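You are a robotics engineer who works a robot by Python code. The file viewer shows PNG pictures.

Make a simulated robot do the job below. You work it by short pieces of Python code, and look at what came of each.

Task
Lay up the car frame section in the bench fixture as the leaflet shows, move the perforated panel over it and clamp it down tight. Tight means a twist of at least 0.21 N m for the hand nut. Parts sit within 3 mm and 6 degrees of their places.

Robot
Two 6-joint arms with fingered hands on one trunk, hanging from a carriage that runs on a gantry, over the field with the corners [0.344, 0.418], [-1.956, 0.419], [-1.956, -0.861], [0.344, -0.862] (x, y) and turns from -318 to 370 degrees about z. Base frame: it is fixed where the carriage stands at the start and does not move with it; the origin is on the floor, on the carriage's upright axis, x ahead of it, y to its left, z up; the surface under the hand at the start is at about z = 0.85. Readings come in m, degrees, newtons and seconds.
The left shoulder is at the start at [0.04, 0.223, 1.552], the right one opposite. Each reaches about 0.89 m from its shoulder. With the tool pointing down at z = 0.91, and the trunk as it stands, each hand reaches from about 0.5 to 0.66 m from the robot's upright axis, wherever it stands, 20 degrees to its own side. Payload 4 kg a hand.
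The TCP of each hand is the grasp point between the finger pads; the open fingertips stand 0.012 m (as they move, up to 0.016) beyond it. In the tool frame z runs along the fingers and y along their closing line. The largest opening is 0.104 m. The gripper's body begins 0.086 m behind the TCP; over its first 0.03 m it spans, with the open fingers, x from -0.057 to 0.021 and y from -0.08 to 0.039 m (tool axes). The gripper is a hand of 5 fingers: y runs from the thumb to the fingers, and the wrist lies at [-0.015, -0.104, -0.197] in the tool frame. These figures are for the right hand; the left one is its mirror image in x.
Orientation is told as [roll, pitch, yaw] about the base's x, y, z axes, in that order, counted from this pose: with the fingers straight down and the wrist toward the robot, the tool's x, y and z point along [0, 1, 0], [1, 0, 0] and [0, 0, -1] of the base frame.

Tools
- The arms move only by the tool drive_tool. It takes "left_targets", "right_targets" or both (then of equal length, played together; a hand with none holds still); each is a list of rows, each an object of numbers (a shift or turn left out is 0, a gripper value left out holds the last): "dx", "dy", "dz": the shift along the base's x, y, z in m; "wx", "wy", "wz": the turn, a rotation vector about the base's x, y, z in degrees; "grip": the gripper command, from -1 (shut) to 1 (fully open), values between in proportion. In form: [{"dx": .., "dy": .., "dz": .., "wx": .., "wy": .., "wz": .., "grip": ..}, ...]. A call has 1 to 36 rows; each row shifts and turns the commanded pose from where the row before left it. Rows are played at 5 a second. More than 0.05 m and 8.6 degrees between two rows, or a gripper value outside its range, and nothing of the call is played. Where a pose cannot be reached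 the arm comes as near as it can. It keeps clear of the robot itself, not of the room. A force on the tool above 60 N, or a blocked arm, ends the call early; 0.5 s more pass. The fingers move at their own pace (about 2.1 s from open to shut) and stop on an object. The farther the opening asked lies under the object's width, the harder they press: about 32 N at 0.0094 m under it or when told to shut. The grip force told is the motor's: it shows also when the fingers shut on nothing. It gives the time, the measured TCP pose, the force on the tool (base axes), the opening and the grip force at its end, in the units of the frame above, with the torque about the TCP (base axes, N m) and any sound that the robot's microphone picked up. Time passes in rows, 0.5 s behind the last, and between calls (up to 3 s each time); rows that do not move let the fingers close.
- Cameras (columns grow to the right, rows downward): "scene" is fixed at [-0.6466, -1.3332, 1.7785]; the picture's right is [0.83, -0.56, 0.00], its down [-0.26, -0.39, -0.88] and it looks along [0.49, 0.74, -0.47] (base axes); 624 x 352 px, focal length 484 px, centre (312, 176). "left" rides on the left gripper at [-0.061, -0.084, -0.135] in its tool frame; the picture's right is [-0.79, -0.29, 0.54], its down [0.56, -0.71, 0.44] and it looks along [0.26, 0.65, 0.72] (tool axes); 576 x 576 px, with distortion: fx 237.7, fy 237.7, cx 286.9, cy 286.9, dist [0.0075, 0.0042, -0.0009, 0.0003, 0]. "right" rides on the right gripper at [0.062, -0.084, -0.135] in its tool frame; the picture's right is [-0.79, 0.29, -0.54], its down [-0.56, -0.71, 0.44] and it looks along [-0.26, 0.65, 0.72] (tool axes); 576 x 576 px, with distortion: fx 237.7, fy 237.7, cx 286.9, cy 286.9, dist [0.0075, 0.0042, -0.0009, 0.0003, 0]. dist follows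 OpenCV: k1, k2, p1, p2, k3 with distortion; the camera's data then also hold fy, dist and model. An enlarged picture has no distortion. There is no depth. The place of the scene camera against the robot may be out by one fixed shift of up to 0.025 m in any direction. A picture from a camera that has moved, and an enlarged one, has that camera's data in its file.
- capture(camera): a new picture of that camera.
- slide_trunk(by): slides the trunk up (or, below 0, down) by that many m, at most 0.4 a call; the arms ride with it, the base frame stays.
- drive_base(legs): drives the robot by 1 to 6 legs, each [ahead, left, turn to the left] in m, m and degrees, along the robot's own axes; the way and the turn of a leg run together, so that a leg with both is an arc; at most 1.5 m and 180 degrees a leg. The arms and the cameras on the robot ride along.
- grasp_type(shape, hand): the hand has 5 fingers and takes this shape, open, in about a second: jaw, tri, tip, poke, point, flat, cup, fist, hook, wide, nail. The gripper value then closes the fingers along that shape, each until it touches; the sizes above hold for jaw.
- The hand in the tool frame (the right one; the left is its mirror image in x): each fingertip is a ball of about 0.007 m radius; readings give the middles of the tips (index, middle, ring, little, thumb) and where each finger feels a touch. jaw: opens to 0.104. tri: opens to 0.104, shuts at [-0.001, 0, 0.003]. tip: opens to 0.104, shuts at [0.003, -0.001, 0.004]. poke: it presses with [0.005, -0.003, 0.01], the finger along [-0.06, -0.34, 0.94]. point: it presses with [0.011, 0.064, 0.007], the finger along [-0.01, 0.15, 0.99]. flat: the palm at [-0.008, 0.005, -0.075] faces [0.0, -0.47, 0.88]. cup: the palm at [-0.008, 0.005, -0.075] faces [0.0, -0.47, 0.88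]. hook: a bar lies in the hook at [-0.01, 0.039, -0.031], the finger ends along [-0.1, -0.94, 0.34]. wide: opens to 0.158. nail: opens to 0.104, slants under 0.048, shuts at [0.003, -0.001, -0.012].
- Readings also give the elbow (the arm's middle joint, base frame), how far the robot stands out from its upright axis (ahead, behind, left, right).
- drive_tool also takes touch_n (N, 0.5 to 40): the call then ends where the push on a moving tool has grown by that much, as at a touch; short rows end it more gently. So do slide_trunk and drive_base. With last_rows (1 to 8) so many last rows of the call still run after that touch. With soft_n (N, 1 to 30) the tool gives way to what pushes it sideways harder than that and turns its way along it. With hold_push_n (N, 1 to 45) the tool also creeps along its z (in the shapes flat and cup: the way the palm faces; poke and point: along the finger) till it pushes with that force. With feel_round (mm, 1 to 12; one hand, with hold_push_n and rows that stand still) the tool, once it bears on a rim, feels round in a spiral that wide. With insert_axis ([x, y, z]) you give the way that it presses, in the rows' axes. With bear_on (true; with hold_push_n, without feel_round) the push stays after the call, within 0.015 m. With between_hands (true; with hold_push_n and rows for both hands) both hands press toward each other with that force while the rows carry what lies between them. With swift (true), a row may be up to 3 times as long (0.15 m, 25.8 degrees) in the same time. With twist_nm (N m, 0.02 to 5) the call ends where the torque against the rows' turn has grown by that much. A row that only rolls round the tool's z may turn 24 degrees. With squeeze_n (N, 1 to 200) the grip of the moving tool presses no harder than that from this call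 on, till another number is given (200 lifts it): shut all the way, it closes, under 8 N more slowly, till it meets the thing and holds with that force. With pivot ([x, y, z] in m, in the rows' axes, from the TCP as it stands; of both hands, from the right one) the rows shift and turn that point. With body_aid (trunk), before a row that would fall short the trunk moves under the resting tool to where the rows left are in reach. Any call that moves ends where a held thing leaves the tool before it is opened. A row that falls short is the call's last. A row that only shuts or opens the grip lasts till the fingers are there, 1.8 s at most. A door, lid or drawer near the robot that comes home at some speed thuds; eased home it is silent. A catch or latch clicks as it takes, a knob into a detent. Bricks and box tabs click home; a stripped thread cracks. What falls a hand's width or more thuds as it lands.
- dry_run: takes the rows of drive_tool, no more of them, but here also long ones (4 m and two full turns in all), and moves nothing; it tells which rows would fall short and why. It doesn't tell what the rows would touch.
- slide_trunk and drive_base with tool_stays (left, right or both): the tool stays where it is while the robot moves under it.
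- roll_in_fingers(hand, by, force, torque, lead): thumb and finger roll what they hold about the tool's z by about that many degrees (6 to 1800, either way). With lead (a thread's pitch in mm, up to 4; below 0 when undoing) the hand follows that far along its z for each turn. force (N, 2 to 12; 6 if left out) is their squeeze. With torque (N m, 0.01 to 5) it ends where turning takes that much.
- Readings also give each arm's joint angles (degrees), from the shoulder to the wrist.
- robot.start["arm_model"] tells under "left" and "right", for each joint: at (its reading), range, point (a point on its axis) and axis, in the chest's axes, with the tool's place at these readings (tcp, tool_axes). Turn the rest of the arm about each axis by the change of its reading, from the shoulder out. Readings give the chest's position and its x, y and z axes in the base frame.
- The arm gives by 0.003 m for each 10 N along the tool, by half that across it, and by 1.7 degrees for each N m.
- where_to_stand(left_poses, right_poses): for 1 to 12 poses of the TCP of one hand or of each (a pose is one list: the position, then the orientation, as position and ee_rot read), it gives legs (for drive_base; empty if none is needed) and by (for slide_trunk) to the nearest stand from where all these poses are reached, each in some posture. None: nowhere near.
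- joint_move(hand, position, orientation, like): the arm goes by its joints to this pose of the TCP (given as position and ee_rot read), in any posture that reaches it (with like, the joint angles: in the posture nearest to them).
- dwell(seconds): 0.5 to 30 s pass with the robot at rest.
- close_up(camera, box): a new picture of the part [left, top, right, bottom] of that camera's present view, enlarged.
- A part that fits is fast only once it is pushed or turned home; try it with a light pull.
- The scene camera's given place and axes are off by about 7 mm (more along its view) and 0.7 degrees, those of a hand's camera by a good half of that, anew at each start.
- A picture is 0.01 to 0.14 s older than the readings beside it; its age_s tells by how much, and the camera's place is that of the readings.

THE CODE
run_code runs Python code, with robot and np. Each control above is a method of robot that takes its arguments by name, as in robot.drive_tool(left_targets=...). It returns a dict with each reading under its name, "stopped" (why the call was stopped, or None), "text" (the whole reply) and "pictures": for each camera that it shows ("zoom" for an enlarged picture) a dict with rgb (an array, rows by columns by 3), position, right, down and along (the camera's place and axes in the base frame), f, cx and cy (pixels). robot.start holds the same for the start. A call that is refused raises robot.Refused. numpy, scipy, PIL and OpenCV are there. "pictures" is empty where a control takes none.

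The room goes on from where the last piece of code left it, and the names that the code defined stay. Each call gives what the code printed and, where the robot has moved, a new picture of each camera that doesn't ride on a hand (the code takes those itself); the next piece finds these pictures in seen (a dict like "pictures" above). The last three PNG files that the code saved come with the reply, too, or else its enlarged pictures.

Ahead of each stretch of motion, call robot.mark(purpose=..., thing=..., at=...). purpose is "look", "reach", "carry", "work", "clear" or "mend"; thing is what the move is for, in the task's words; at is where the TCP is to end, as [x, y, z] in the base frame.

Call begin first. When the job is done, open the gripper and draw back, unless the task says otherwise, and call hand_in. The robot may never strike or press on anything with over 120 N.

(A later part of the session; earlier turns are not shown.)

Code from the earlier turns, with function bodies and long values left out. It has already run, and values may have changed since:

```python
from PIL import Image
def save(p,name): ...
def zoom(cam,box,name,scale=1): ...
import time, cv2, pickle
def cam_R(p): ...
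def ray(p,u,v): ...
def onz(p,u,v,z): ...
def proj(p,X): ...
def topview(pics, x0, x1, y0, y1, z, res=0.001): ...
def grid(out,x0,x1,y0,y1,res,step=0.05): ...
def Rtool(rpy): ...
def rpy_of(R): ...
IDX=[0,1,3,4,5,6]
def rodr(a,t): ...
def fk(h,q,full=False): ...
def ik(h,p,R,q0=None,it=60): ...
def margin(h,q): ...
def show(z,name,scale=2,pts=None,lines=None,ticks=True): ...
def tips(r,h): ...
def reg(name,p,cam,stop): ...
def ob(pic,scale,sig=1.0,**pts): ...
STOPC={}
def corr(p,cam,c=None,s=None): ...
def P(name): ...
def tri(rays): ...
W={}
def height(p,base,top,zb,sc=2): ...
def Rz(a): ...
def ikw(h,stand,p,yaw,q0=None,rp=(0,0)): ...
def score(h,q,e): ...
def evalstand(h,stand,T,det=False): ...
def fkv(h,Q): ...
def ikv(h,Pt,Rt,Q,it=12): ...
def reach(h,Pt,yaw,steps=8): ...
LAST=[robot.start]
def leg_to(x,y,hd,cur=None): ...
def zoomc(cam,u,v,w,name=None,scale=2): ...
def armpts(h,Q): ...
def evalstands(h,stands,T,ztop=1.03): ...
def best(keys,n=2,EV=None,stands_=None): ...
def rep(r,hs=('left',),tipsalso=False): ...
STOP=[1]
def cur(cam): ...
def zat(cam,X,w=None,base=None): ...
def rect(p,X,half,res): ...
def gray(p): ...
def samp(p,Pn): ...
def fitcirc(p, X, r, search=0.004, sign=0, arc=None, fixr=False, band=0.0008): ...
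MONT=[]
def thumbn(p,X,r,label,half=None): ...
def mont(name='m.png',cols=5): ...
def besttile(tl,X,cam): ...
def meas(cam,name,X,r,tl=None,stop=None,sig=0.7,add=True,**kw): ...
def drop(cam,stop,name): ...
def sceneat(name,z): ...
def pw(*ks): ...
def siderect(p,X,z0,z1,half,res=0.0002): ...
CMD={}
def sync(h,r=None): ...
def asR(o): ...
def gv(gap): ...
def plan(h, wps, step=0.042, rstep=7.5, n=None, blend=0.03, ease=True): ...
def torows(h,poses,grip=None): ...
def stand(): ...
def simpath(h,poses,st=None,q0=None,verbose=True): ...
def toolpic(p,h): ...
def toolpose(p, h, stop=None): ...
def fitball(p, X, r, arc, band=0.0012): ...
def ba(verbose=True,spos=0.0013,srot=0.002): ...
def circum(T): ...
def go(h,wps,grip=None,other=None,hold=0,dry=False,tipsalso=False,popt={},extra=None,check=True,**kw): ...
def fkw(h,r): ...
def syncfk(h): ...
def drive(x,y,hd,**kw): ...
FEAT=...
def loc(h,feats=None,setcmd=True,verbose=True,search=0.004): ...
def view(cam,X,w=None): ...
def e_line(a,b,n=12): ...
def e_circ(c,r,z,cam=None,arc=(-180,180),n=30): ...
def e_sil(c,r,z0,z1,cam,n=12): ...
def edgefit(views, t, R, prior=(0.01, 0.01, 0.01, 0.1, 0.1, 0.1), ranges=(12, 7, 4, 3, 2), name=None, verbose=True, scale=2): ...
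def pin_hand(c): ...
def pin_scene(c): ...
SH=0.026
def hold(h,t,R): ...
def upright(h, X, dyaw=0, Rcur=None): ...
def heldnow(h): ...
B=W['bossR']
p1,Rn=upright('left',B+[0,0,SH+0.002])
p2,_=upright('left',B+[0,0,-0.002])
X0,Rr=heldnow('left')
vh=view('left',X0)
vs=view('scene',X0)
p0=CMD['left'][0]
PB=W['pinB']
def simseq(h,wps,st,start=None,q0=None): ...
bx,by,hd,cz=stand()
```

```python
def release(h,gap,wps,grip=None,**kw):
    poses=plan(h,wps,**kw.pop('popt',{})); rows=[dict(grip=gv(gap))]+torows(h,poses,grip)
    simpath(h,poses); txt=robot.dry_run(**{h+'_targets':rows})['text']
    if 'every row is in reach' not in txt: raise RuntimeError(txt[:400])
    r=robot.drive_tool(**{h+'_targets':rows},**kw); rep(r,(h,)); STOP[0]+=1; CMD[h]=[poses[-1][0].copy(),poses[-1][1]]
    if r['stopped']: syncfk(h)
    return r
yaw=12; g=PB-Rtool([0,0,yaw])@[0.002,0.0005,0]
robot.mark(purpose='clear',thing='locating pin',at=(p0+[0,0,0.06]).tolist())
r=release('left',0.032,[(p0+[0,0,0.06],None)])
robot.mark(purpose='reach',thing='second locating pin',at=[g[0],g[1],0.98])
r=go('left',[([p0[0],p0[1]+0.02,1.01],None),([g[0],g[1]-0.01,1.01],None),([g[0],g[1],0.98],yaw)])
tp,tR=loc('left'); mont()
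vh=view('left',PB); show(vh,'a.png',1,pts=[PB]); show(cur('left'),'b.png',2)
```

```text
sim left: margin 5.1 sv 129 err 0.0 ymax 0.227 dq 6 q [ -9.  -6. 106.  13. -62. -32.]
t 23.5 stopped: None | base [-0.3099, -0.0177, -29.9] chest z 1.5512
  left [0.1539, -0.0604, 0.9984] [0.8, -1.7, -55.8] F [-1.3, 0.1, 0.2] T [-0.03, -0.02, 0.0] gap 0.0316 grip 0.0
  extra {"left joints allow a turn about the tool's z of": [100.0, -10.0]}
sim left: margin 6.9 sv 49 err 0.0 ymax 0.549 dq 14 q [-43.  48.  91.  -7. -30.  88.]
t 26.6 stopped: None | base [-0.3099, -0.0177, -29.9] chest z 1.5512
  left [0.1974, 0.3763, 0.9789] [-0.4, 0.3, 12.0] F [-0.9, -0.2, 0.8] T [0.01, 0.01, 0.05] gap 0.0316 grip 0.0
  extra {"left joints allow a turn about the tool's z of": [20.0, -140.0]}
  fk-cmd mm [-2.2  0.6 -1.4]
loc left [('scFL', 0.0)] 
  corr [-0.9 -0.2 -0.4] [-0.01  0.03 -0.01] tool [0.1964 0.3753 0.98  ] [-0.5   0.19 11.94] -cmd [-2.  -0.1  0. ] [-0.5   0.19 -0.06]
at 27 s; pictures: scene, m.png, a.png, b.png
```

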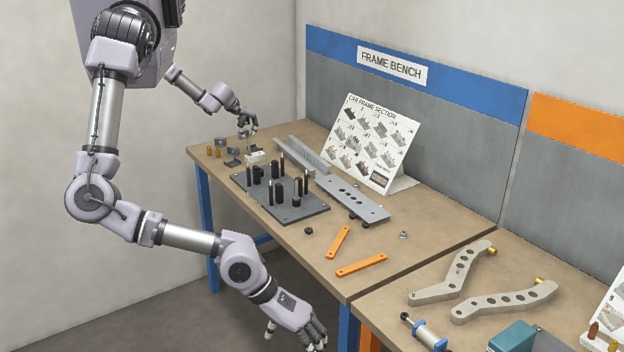

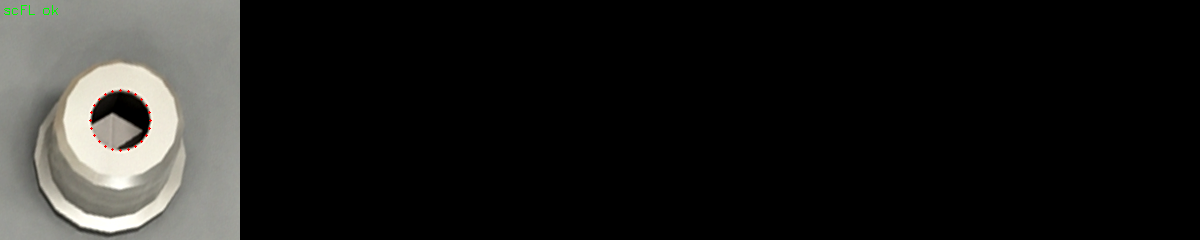

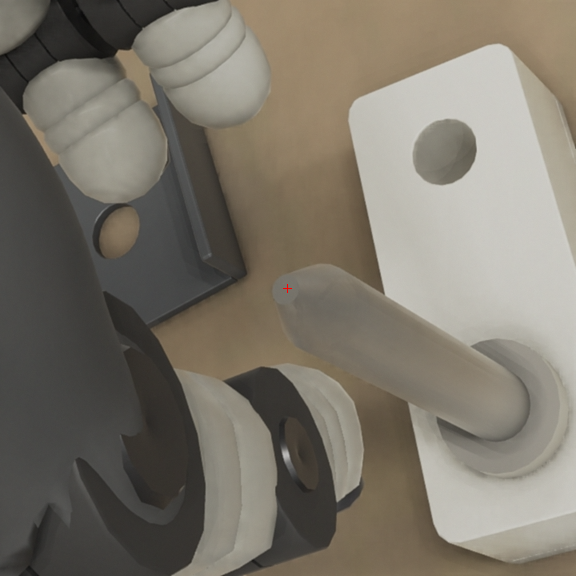

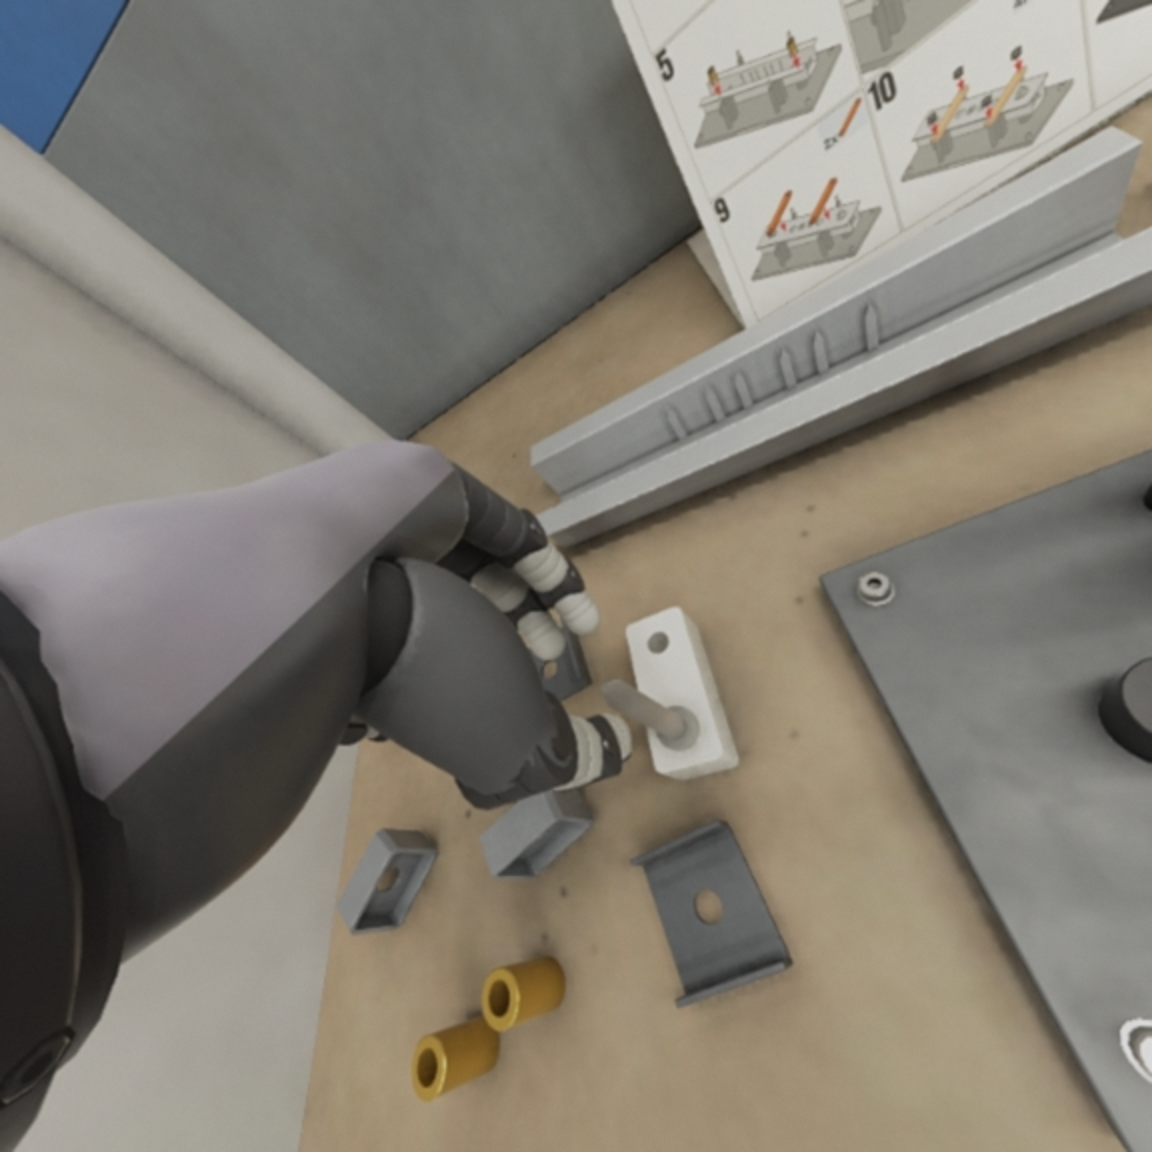

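```python
SNAP={}
def snap(h):
    s=STOP[0]; T=[]
    for l in (0,128,256,384):
        for t_ in (0,128,256,384):
            if (l,t_) in ((0,256),(0,128),(0,0),(0,384)): continue
            T.append(robot.close_up(camera=h,box=[l,t_,l+192,t_+192])['pictures']['zoom'])
    SNAP[(h,s)]=T; return (h,s)
def snapview(key,X):
    T=SNAP[key]; return corr(besttile(T,X,key[0]),key[0],None,STOPC.get(key))
kB=snap('left'); print(kB)
robot.mark(purpose='reach',thing='second locating pin',at=[g[0],g[1],0.926])
r=go('left',[([g[0],g[1],0.965],12),([g[0],g[1],0.926],None)],popt=dict(step=0.03),extra=[dict(grip=-1)],squeeze_n=13,tipsalso=True)
B=W['bossL']; tgt=B-Rtool([0,0,6])@[0.004,0.0003,0]; tgt[2]=B[2]+SH+0.046+0.012
robot.mark(purpose='carry',thing='second locating pin',at=tgt.tolist())
r=go('left',[([g[0],g[1],0.965],12),([g[0],g[1]-0.005,0.995],None),([tgt[0],tgt[1]+0.01,0.995],None),(tgt,6)],tipsalso=True)
tp,tR=loc('left'); MONT.clear(); X0,Rr=heldnow('left'); Rr=np.eye(3); vh=view('left',X0); vs=view('scene',X0)
t,R=edgefit([(vh,pin_hand),(vs,pin_scene)],X0,Rr,prior=(.005,.005,.003,.06,.06,1e-4),ranges=(20,12,7,4,3,2),name='a.png'); hold('left',t,R)
print('foot - boss mm',(t-R[:,2]*SH-B)*1e3); show(vh,'b.png',1); show(vs,'c.png',2)
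```

```text
('left', 9)
sim left: margin 24.5 sv 63 err 0.0 ymax 0.524 dq 5 q [-33.  38.  79.  -8. -25.  76.]
t 29.3 stopped: None | base [-0.31, -0.0177, -29.9] chest z 1.5512
  left [0.1992, 0.3751, 0.9249] [0.4, 0.4, 12.0] F [0.1, -1.1, 0.3] T [0.0, -0.02, 0.01] gap 0.0056 grip 8.6
   tips [[-0.0053, 0.007, 0.0046], [0.0101, 0.0087, 0.0046], [0.0259, -0.0062, -0.0557], [0.0419, -0.0096, -0.0616], [0.0008, -0.014, 0.003]] q [-32.9, 37.7, 0.0, 78.9, -7.4, -25.3, 75.1]
  extra {'left_touch': [[-0.0018, 0.0028, 0.0054], [0.0057, 0.0026, 0.0036], None, None, [0.0005, -0.0078, 0.0027]], "left joints allow a turn about the tool's z of": [20.0, -160.0]}
  fk-cmd mm [ 0.5 -0.  -2.1]
sim left: margin 21.1 sv 63 err 0.0 ymax 0.537 dq 9 q [-32.  21. 106. -14. -48.  58.]
t 31.2 stopped: None | base [-0.3099, -0.0176, -29.9] chest z 1.5512
  left [0.1603, 0.2065, 0.977] [0.5, 0.2, 6.1] F [-0.4, -0.8, -1.4] T [0.0, 0.0, 0.0] gap 0.0026 grip 12.6
   tips [[-0.0061, 0.0063, 0.0046], [0.01, 0.0067, 0.0041], [0.0268, -0.0055, -0.0663], [0.0431, -0.0068, -0.0702], [-0.0013, -0.0099, 0.0031]] q [-31.5, 20.1, 0.0, 105.3, -14.7, -48.8, 57.9]
  extra {'left_touch': [[-0.0031, 0.0033, 0.0022], [0.0076, 0.0038, 0.0031], None, None, [0.0016, -0.0055, 0.0031]], "left joints allow a turn about the tool's z of": [170.0, -110.0]}
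  fk-cmd mm [ 0.4 -1.2 -1.4]
loc left [('bossL', 0.4), ('scNL', 0.1), ('stNL', 0.3), ('stFL', 0.4), ('pnL', 0.4), ('pn1', 0.1), ('col1', 0.7)] 
  corr [-0.4  0.6 -0.2] [-0.08 -0.09  0.01] tool [0.1596 0.2062 0.9779] [0.39 0.09 6.07] -cmd [ 0.9 -2.2 -0.1] [0.39 0.09 0.07]
fit t [0.1578 0.2084 0.9326] rpy [-0.57  2.9  -0.01] inl ['76/88', '91/98'] sd [0.04 0.04 0.1 ] [0.21 0.22 0.01]
held [ 0.0021 -0.0015  0.0453] axis in tool [ 0.0112  0.0499 -0.9987]
foot - boss mm [-2.1353 -4.2473 12.6506]
at 31 s; pictures: scene, a.png, b.png, c.png
```

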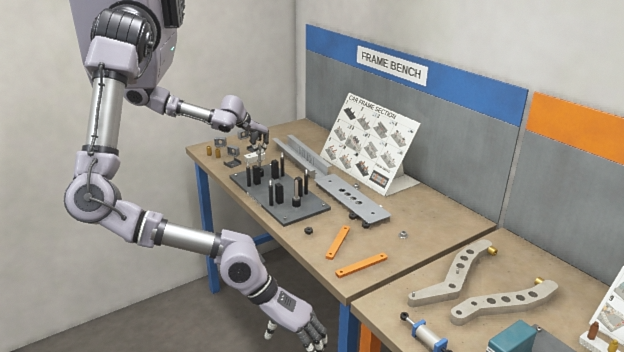

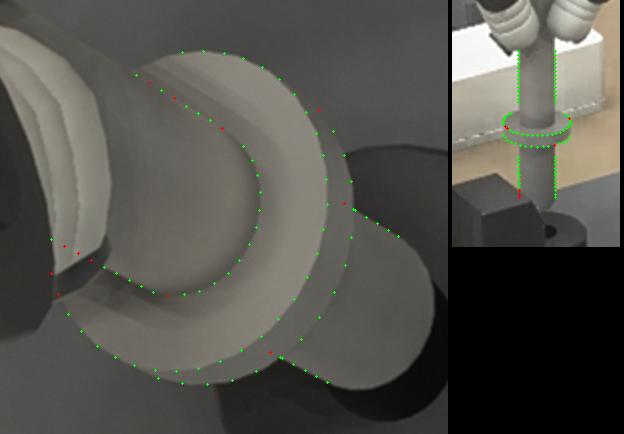

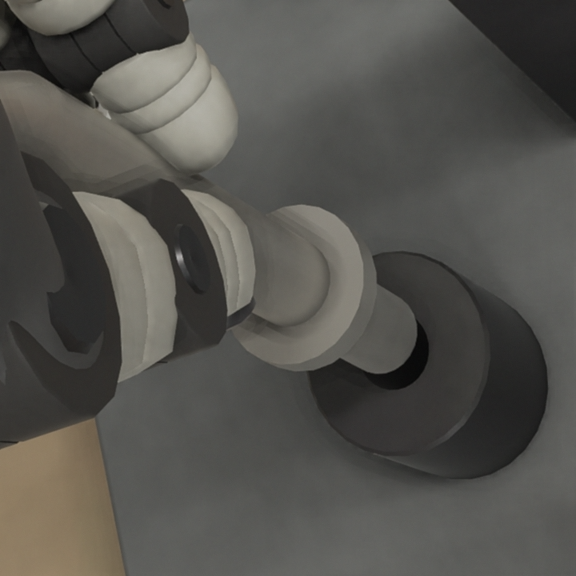

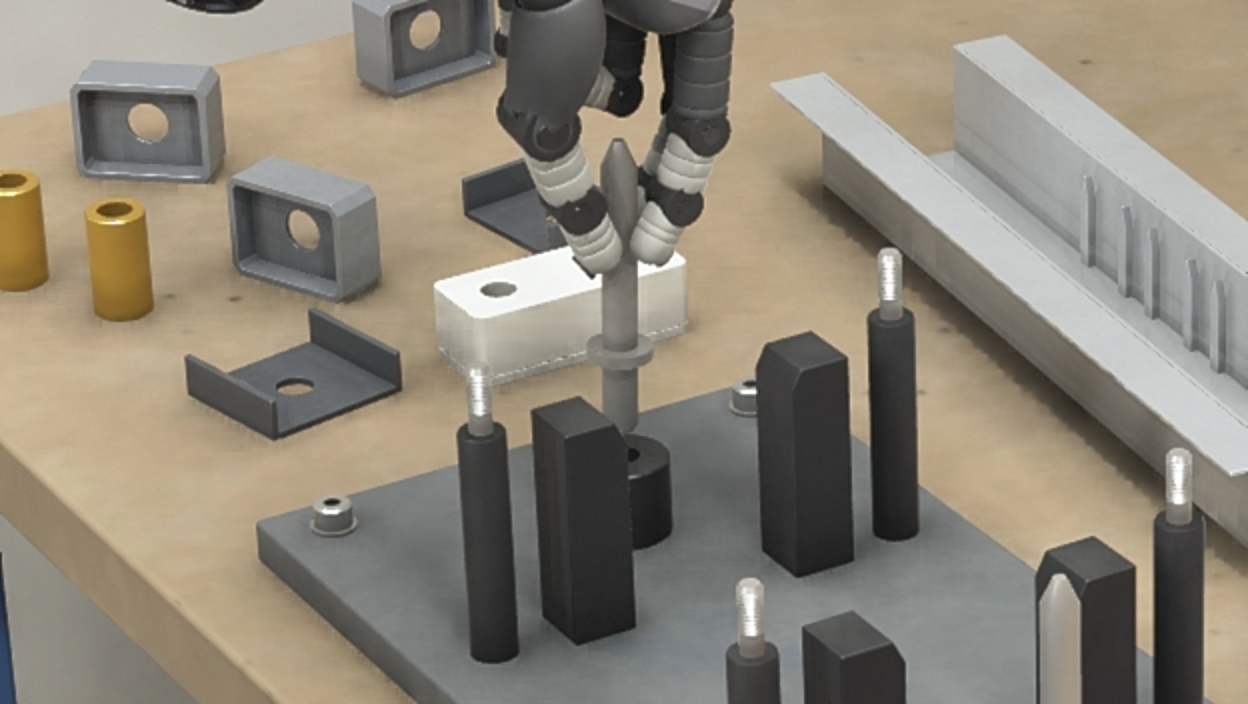

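```python
pt,Rn=upright('left',B+[0,0,SH+0.003])
r=go('left',[(pt,Rn)],popt=dict(n=2),tipsalso=True)
tp,tR=loc('left'); MONT.clear(); X0,Rr=heldnow('left'); vh=view('left',X0); vs=view('scene',X0)
t,R=edgefit([(vh,pin_hand),(vs,pin_scene)],X0,Rr,prior=(.003,.003,.002,.04,.04,1e-4),ranges=(14,8,4,3,2),name='a.png'); hold('left',t,R)
print('foot - boss mm',(t-R[:,2]*SH-B)*1e3)
```

```text
sim left: margin 29.7 sv 100 err 0.0 ymax 0.413 dq 3 q [-32.  19. 102. -20. -44.  61.]
t 32.0 stopped: None | base [-0.3099, -0.0177, -29.9] chest z 1.5512
  left [0.1579, 0.2123, 0.9676] [0.7, -2.9, 6.2] F [0.0, -0.6, -0.9] T [-0.01, -0.01, 0.04] gap 0.0026 grip 13.4
   tips [[-0.0061, 0.0063, 0.0046], [0.01, 0.0067, 0.0041], [0.0268, -0.0055, -0.0663], [0.0431, -0.0068, -0.0702], [-0.0013, -0.0099, 0.0031]] q [-32.4, 18.9, 0.0, 102.1, -20.8, -43.6, 62.2]
  extra {'left_touch': [[-0.0031, 0.0037, 0.0026], [0.0067, 0.0044, 0.0044], None, None, [0.0011, -0.0054, 0.0032]], "left joints allow a turn about the tool's z of": [180.0, -120.0]}
  fk-cmd mm [-1.   1.8 -1.3]
loc left [('bossL', 0.6), ('scNL', 0.7), ('stNL', 0.3), ('stFL', 0.3), ('pnL', 0.4), ('pn1', 0.2), ('col1', 0.3)] 
  corr [ 0.6  0.4 -0.2] [0.12 0.06 0.11] tool [0.1583 0.2107 0.9684] [ 0.62 -2.93  6.12] -cmd [0.1 0.9 0.1] [-0.02 -0.07  0.06]
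fit t [0.1587 0.2133 0.9232] rpy [ 0.   -0.18  0.06] inl ['79/88', '90/98'] sd [0.05 0.04 0.1 ] [0.22 0.23 0.01]
held [ 0.0021 -0.0016  0.0451] axis in tool [ 0.0111  0.0481 -0.9988]
foot - boss mm [0.2032 0.8398 3.279 ]
at 32 s; pictures: scene, a.png
```

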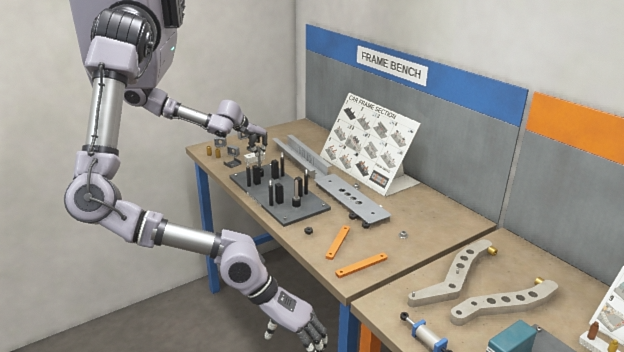

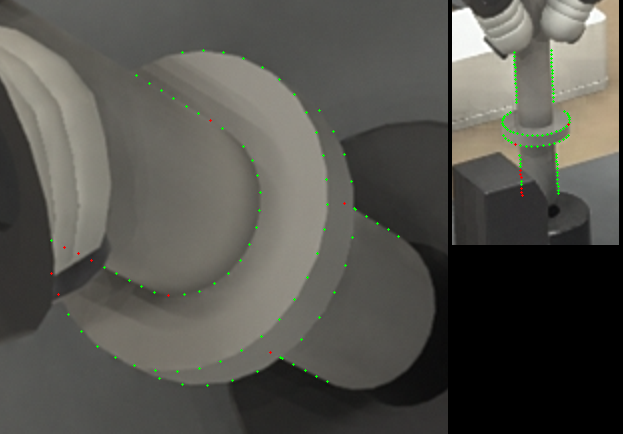

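```python
p1,Rn=upright('left',B+[0,0,SH+0.001]); p2,_=upright('left',B+[0,0,-0.002])
robot.mark(purpose='carry',thing='second locating pin',at=p2.tolist())
r=go('left',[(p1,Rn),(p2,None)],popt=dict(step=0.004,blend=0.001),touch_n=6)
tp,tR=loc('left'); MONT.clear(); X0,Rr=heldnow('left'); vh=view('left',X0); vs=view('scene',X0); print('collar - boss mm',(X0-B)*1e3)
show(vh,'a.png',1)
# channel model, frame: centre of the underside, y along it
CL=0.18; CH=0.045; CW=0.05; CI=0.027
def ch_top(c,n=14,ys=(-CL,CL)):
    E=[e_line([x,ys[0],CH],[x,ys[1],CH],n) for x in ((-CW,CW))]
    for y in (-CL,CL): E+=[e_line([-CW,y,CH],[-CI-0.002,y,CH],5),e_line([CW,y,CH],[CI+0.002,y,CH],5)]
    return E
pw('ch_n_out','ch_n_in','ch_f_in','ch_f_out')
```

```text
sim left: margin 27.6 sv 88 err 0.0 ymax 0.410 dq 1 q [-30.  17.  95. -23. -39.  63.]
t 34.3 stopped: None | base [-0.31, -0.0177, -29.9] chest z 1.5513
  left [0.1592, 0.2118, 0.9387] [0.8, -2.9, 6.0] F [-0.9, -1.5, 5.3] T [0.03, 0.03, -0.01] gap 0.0029 grip 13.3
  extra {'left_touch': [[-0.0017, 0.0028, 0.0031], [0.0068, 0.0043, 0.0045], None, None, [0.0018, -0.0045, 0.0028]], "left joints allow a turn about the tool's z of": [200.0, -140.0]}
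  fk-cmd mm [-0.7  1.  -0.1]
loc left [('scNL', 0.7), ('stNL', 81.7), ('pnL', 0.8), ('pn1', 0.6), ('col1', 1.5)] 
  corr [ 0.2 -0.9 -0.4] [-0.03  0.18  0.13] tool [0.1588 0.21   0.9391] [ 0.67 -2.66  6.05] -cmd [0.5 0.1 2. ] [ 0.04  0.09 -0.08]
collar - boss mm [ 0.3852  0.1675 -0.0129]
ch_n_out [0.3497 0.4458 0.8964] [1.1 1.3 1.2]
ch_n_in  [0.3723 0.4439 0.8964] [1.1 1.3 1.2]
ch_f_in  [0.4267 0.4392 0.8964] [1.3 1.4 1.2]
ch_f_out [0.449  0.4367 0.8964] [1.3 1.5 1.2]
at 34 s; pictures: scene, a.png
```

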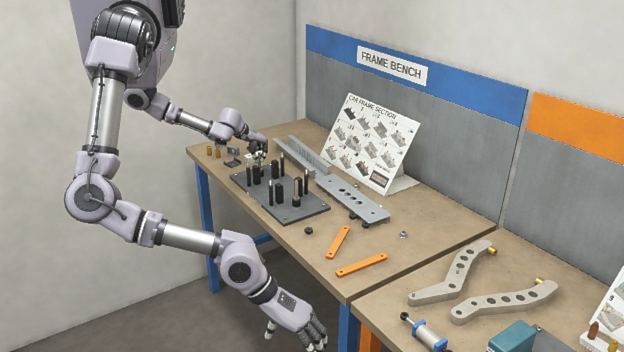

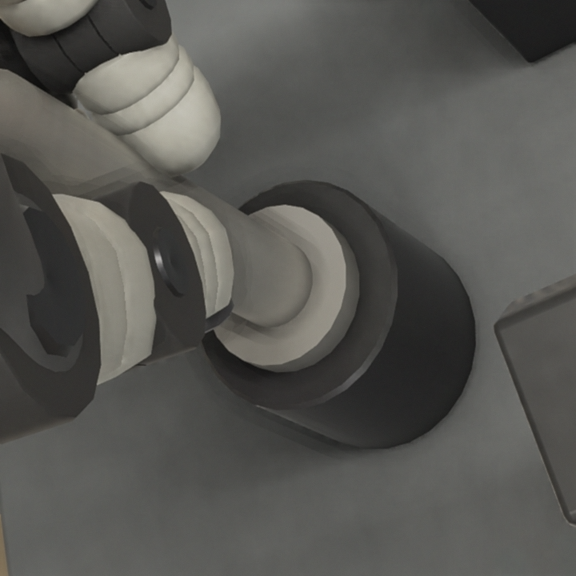

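```python
for k in ('bossL','bossR'): FEAT.pop(k)
zc_=W['ch_n_out'][2]
a=onz(P('zd'),134/2,115/2,zc_); b=onz(P('z2'),847/2,187/2,zc_); c=onz(P('z2'),1038/2,140/2,zc_); print(a,b,c)
print('L',np.linalg.norm(a-W['ch_n_out']),np.linalg.norm(c-W['ch_f_out']),'W',np.linalg.norm(W['ch_n_out']-W['ch_f_out']))
d=W['ch_n_out']-a; yaw0=np.degrees(np.arctan2(-d[0],d[1])); cen=(a+c+W['ch_n_out']+W['ch_f_out'])/4; print(cen,yaw0)
CL=0.18
vs1=view('scene',cen+[0,0.1,0]); vs2=view('scene',cen-[0,0.1,0])
def ch_top(c,n=24):
    E=[e_line([x,-CL,CH],[x,CL,CH],n) for x in ((-CW,CW))]
    for y in (-CL,CL): E+=[e_line([-CW,y,CH],[-CI-0.002,y,CH],6),e_line([CW,y,CH],[CI+0.002,y,CH],6)]
    return E
t,R=edgefit([(vs1,ch_top),(vs2,ch_top),(P('z7'),ch_top),(P('zd'),ch_top)],cen-[0,0,CH],Rz(yaw0),prior=(.005,.005,.002,1e-4,1e-4,.02),ranges=(6,4,3,2),name='a.png')
CHT=(t,R)
zz=view('scene',cen+[0,-0.17,-0.02]); show(zz,'b.png',2)
```

```text
[0.3169 0.0897 0.8964] [0.3155 0.0859 0.8964] [0.4144 0.0765 0.8964]
L 0.35763773206351357 0.3618988693240471 W 0.09967395748152458
[0.3825 0.2622 0.8964] -5.262404036561257
fit t [0.3831 0.2631 0.8509] rpy [ 0.   -0.   -5.25] inl ['66/72', '66/72', '47/47', '12/12'] sd [0.08 0.1  0.08] [0.01 0.01 0.03]
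at 34 s; pictures: b.png
```

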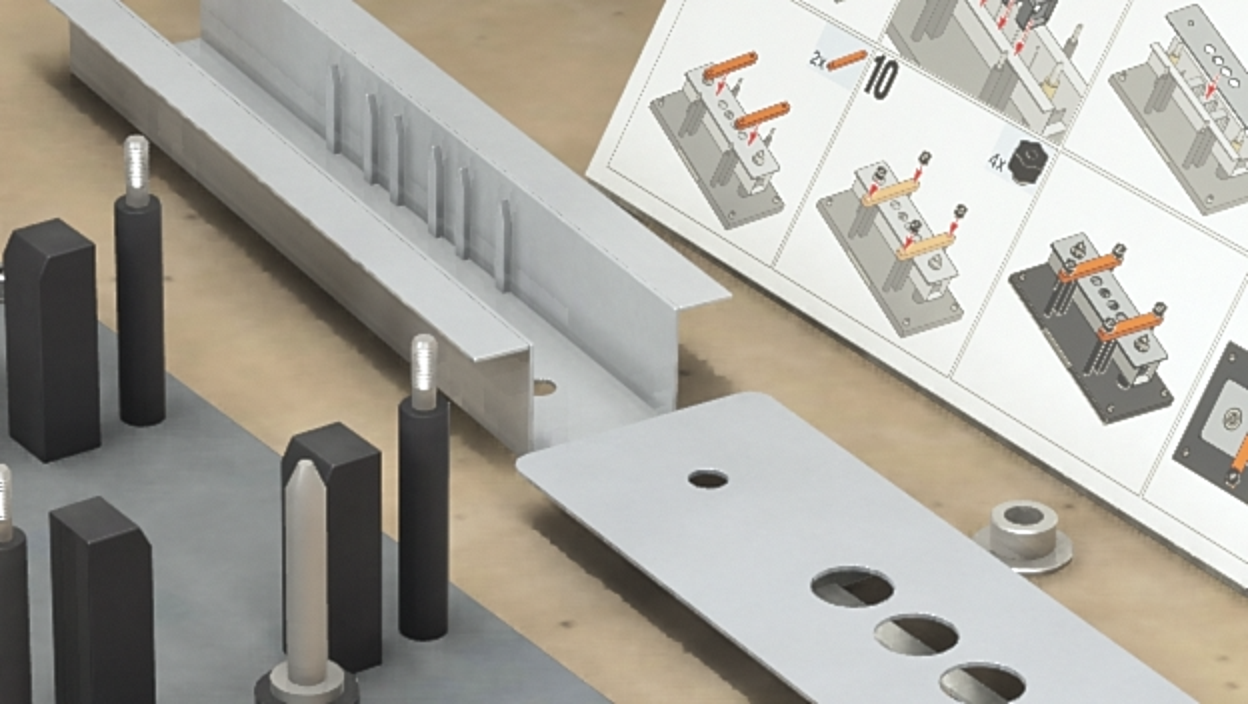

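```python
p0=CMD['left'][0]
robot.mark(purpose='clear',thing='second locating pin',at=(p0+[0,0,0.062]).tolist())
r=release('left',0.034,[(p0+[0,0,0.062],None)])
t,R=CHT; yawc=-5.25; gc=t+R@[0,-0.004,0]; gc[2]=0.8923
robot.mark(purpose='reach',thing='channel',at=[gc[0],gc[1],0.935])
r=robot.grasp_type(shape='wide',hand='left'); rep(r,('left',),True)
gw=lambda gap: float(gap/0.079-1)
r=go('left',[([gc[0]-0.02,gc[1],1.0],None),([gc[0],gc[1],0.935],yawc)],grip=gw(0.122),tipsalso=True)
tp,tR=loc('left'); mont(); show(view('left',gc,576),'a.png',2); show(view('scene',gc+[0,0,0.03]),'b.png',2)
```

```text
sim left: margin 29.0 sv 97 err 0.0 ymax 0.429 dq 7 q [-34.  22. 110. -17. -50.  61.]
t 37.5 stopped: None | base [-0.31, -0.0177, -29.9] chest z 1.5512
  left [0.1576, 0.2122, 0.9991] [0.9, -2.6, 6.1] F [0.6, 0.1, -0.5] T [-0.01, 0.01, 0.01] gap 0.0355 grip 0.1
  extra {"left joints allow a turn about the tool's z of": [170.0, -100.0]}
t 38.4 stopped: None | base [-0.3099, -0.0177, -29.9] chest z 1.5512
  left [0.1579, 0.212, 0.9986] [0.9, -2.6, 6.1] F [0.0, -0.2, -0.1] T [0.01, -0.02, -0.01] gap 0.1465 grip 0.1
   tips [[-0.0148, 0.0845, -0.0157], [0.0098, 0.0827, -0.0121], [0.0334, 0.0789, -0.0152], [0.058, 0.0676, -0.0305], [0.0003, -0.0826, -0.0128]] q [-34.4, 21.5, 0.0, 109.0, -17.8, -49.0, 61.2]
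sim left: margin 34.1 sv 70 err 0.0 ymax 0.441 dq 13 q [  8.  30.  56.  23. -32.  13.]
t 40.5 stopped: None | base [-0.31, -0.0176, -29.9] chest z 1.5512
  left [0.383, 0.2621, 0.9316] [0.0, 0.0, -5.1] F [-0.4, 0.2, -0.1] T [0.02, 0.0, 0.01] gap 0.1217 grip 0.1
   tips [[-0.0125, 0.0676, -0.0018], [0.01, 0.068, -0.001], [0.0319, 0.0688, -0.0044], [0.0565, 0.0635, -0.024], [0.0, -0.0678, -0.0032]] q [8.2, 29.8, 0.0, 54.9, 24.1, -31.4, 12.4]
  extra {"left joints allow a turn about the tool's z of": [30.0, -80.0]}
  fk-cmd mm [-1.2  3.1 -4.7]
loc left [] 
  corr [0. 0. 0.] [0. 0. 0.] tool [0.3827 0.262  0.9325] [-0.18  0.13 -5.27] -cmd [ 0.   2.9 -2.5] [-0.18  0.13 -0.02]
at 41 s; pictures: scene, a.png, b.png
```

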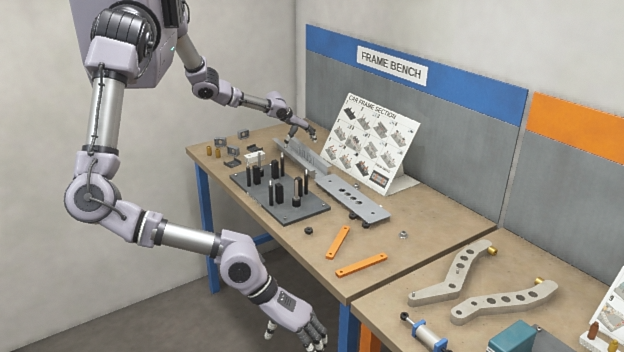

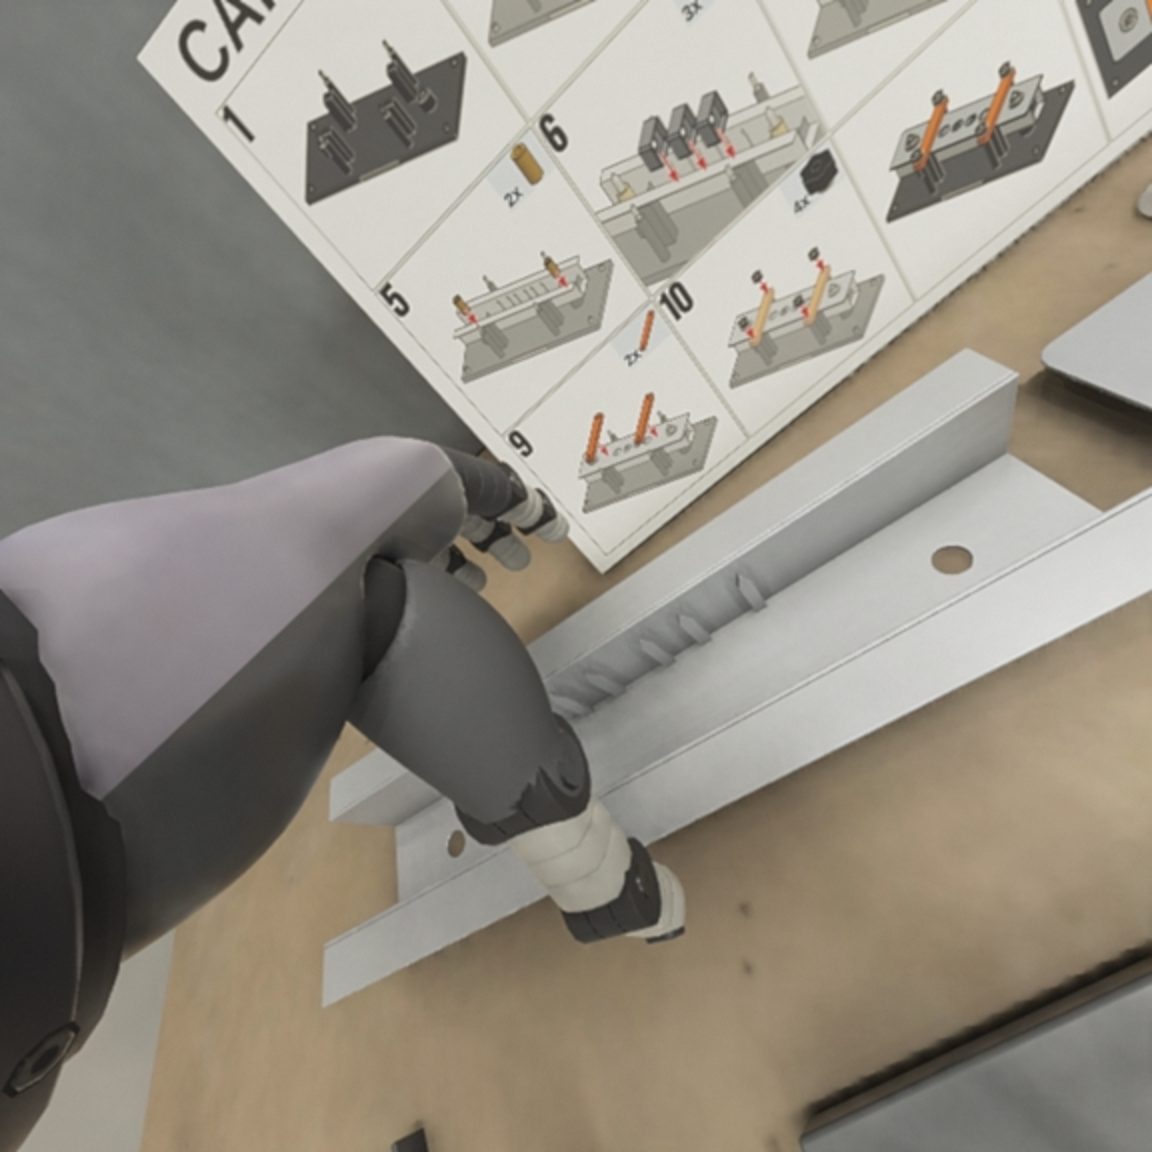

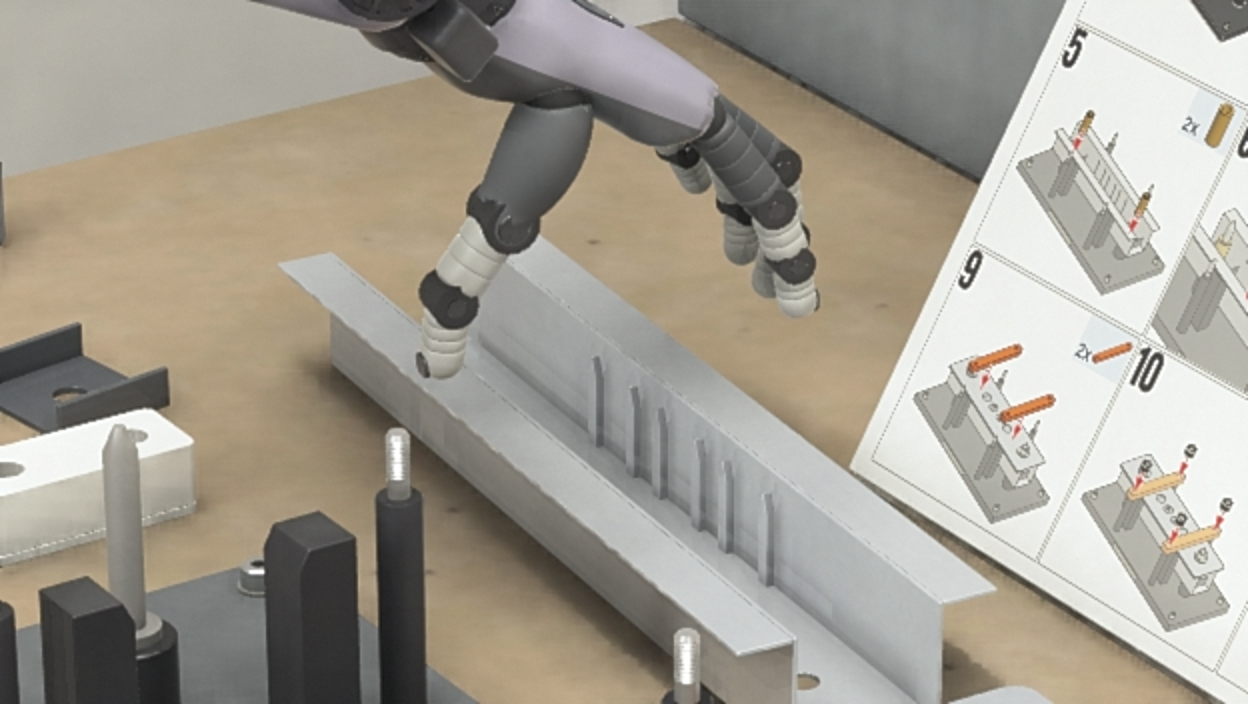

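```python
t0_,R0c=CHT; FT=0.0015
def ch_hand(c,n=30):
    E=[e_line([-CW,-CL,CH],[-CW,0.0,CH],n),e_line([-CW,0.08,CH],[-CW,CL,CH],12),e_line([CW,-CL,CH],[CW,0.0,CH],n),e_line([CW,0.145,CH],[CW,CL,CH],6)]
    for y in (-CL,CL): E+=[e_line([-CW,y,CH],[-CI-0.002,y,CH],8),e_line([CW,y,CH],[CI+0.002,y,CH],8)]
    return E
V=[view('left',t0_+R0c@[0,-0.14,0.03],170),view('left',t0_+R0c@[0,0.16,0.03],150),view('left',t0_+R0c@[0,-0.04,0.03],200)]
t,R=edgefit([(v,ch_hand) for v in V],t0_,R0c,prior=(.004,.004,.004,.004,.004,.01),ranges=(14,8,4,3,2),name='a.png',scale=1)
print('diff to scene fit mm',(t-t0_)*1e3)
for y in (-0.135,0.135):
    X=t+R@[0,y,FT]; v=view('left',X); C,rr,q=fitcirc(v,X,0.0066,search=0.002,band=0.0006); thumbn(v,C,rr,'h'); print('hole',R.T@(C-t),rr,q)
mont()
# far wall, seen square on
v=V[2]; ys_=np.arange(0.08,-0.08,-0.00015); zs_=np.arange(0.052,-0.005,-0.00015); ZZ,YY=np.meshgrid(zs_,ys_,indexing='ij')
def wallview(v,t,R,x):
    Pn=np.c_[np.full(ZZ.size,x),YY.ravel(),ZZ.ravel()]@R.T+t; uv=proj(v,Pn).astype(np.float32)
    im=cv2.remap(np.asarray(v['rgb']).astype(np.uint8),uv[:,0].reshape(ZZ.shape),uv[:,1].reshape(ZZ.shape),cv2.INTER_CUBIC)
    for y in np.arange(-0.07,0.075,0.01):
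        c=int(round((0.08-y)/0.00015)); cv2.putText(im,'%d'%round(y*1e3),(c-8,10),0,0.35,(255,0,0),1)
        for z in np.arange(0,0.05,0.01): cv2.circle(im,(c,int(round((0.052-z)/0.00015))),1,(255,0,0),-1)
    return im
Image.fromarray(np.vstack([wallview(v,t,R,0.027),wallview(view('scene',t0_+[0.02,0,0.02]),t0_,R0c,0.027)])).save('b.png')
CHH=(t,R)
```

```text
fit t [0.3842 0.2637 0.8512] rpy [ 0.03  0.09 -5.24] inl ['19/27', '34/34', '32/33'] sd [0.04 0.08 0.04] [0.03 0.04 0.02]
diff to scene fit mm [1.0685 0.5694 0.314 ]
hole [-0.0002 -0.1349  0.0015] 0.006610298406634461 0.029319291119407915
hole [0.     0.1347 0.0015] 0.0065372606675846235 0.031241405471809768
at 41 s; pictures: a.png, m.png, b.png
```

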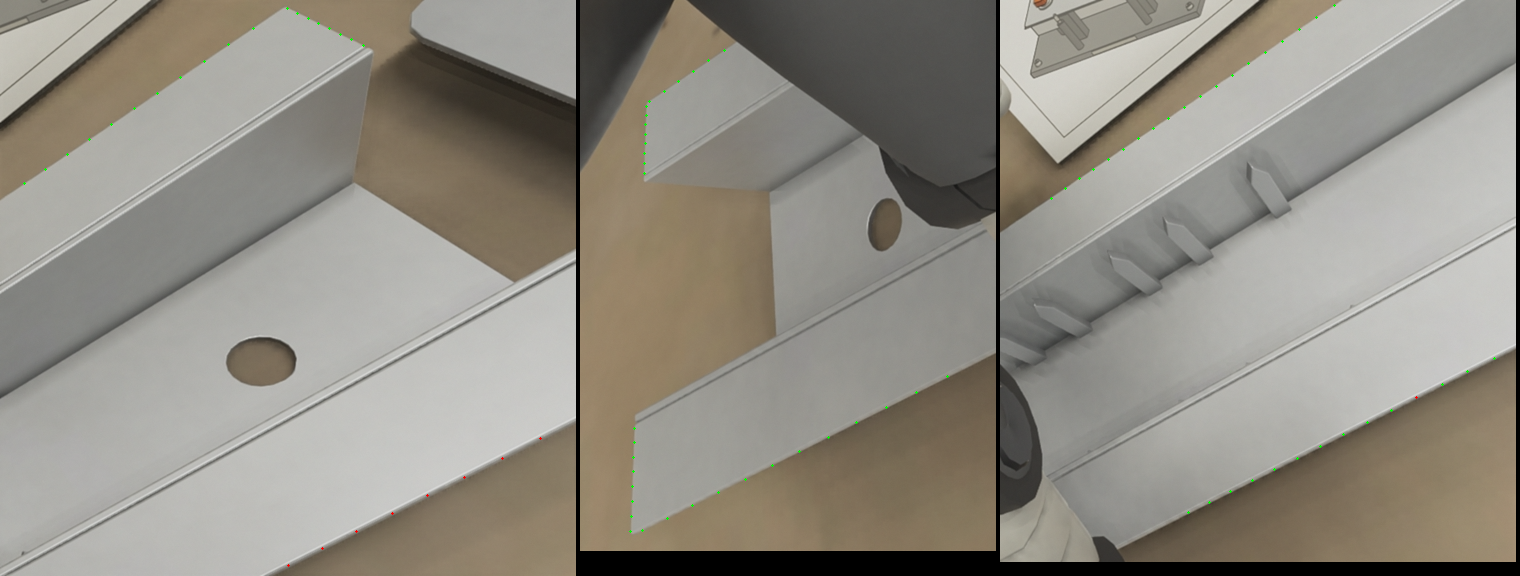

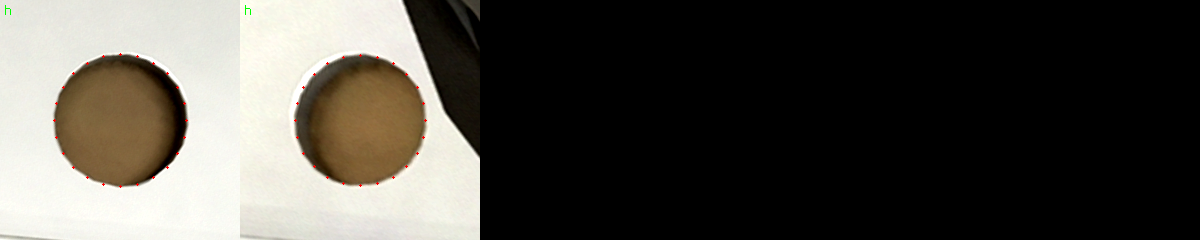

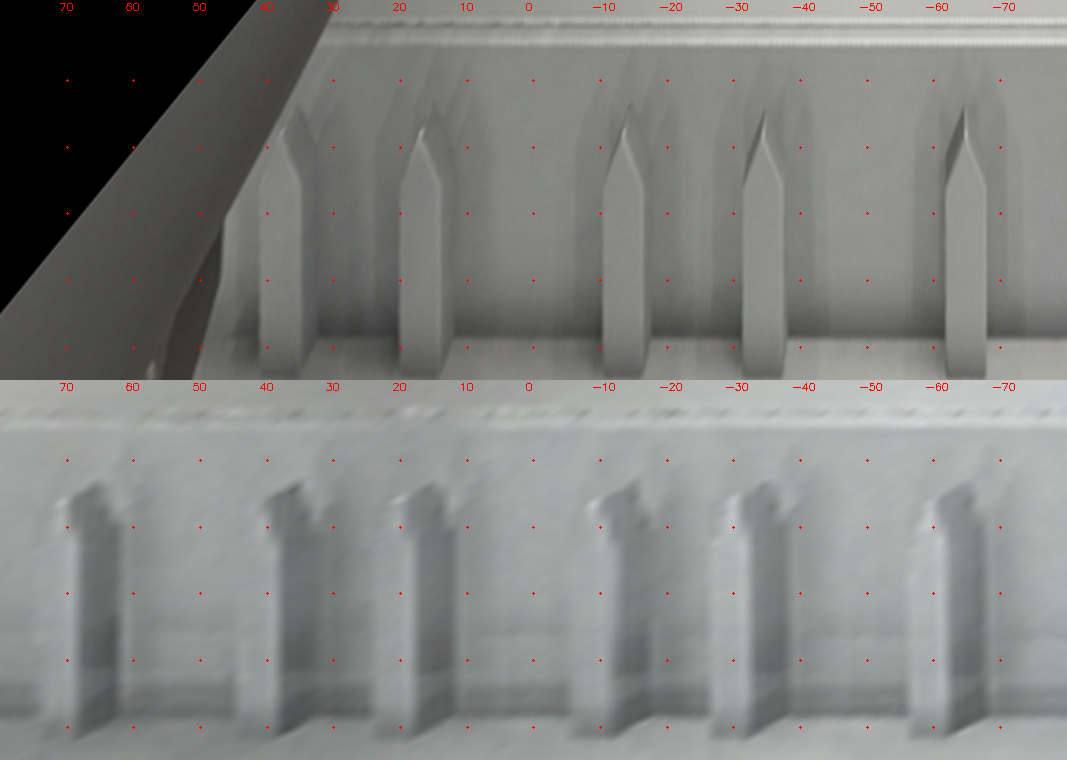

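```python
t,R=CHH; gc=t+R@[0,-0.004,CH-0.00075-0.003]
robot.mark(purpose='reach',thing='channel',at=gc.tolist())
r=go('left',[(gc+[0,0,0.02],-5.24),(gc,None)],popt=dict(step=0.02),extra=[dict(grip=-1)],squeeze_n=30,tipsalso=True)
show(view('left',gc,576),'a.png',2); show(view('scene',gc+[0,0,0.01]),'b.png',2)
```

```text
sim left: margin 36.0 sv 40 err 0.0 ymax 0.348 dq 6 q [ 17.  27.  38.  29. -23.   1.]
t 43.6 stopped: None | base [-0.31, -0.0177, -29.9] chest z 1.5512
  left [0.3831, 0.259, 0.8925] [-0.1, 0.4, -5.1] F [0.2, -1.2, 4.0] T [-0.08, 0.35, 0.03] gap 0.0937 grip 30.1
   tips [[-0.0119, 0.0554, 0.0039], [0.0095, 0.051, 0.0034], [0.0313, 0.0541, 0.0003], [0.0533, 0.048, -0.0156], [0.0012, -0.056, 0.0022]] q [16.4, 26.7, 0.0, 38.3, 28.5, -23.6, 1.9]
  extra {'left_touch': [[-0.0111, 0.0498, -0.0038], [0.0104, 0.0502, -0.0016], [0.0319, 0.05, -0.0019], None, [0.0001, -0.0497, -0.0029]], "left joints allow a turn about the tool's z of": [0.0, 0.0]}
  fk-cmd mm [-1.4 -1.1 -0.9]
at 44 s; pictures: scene, a.png, b.png
```

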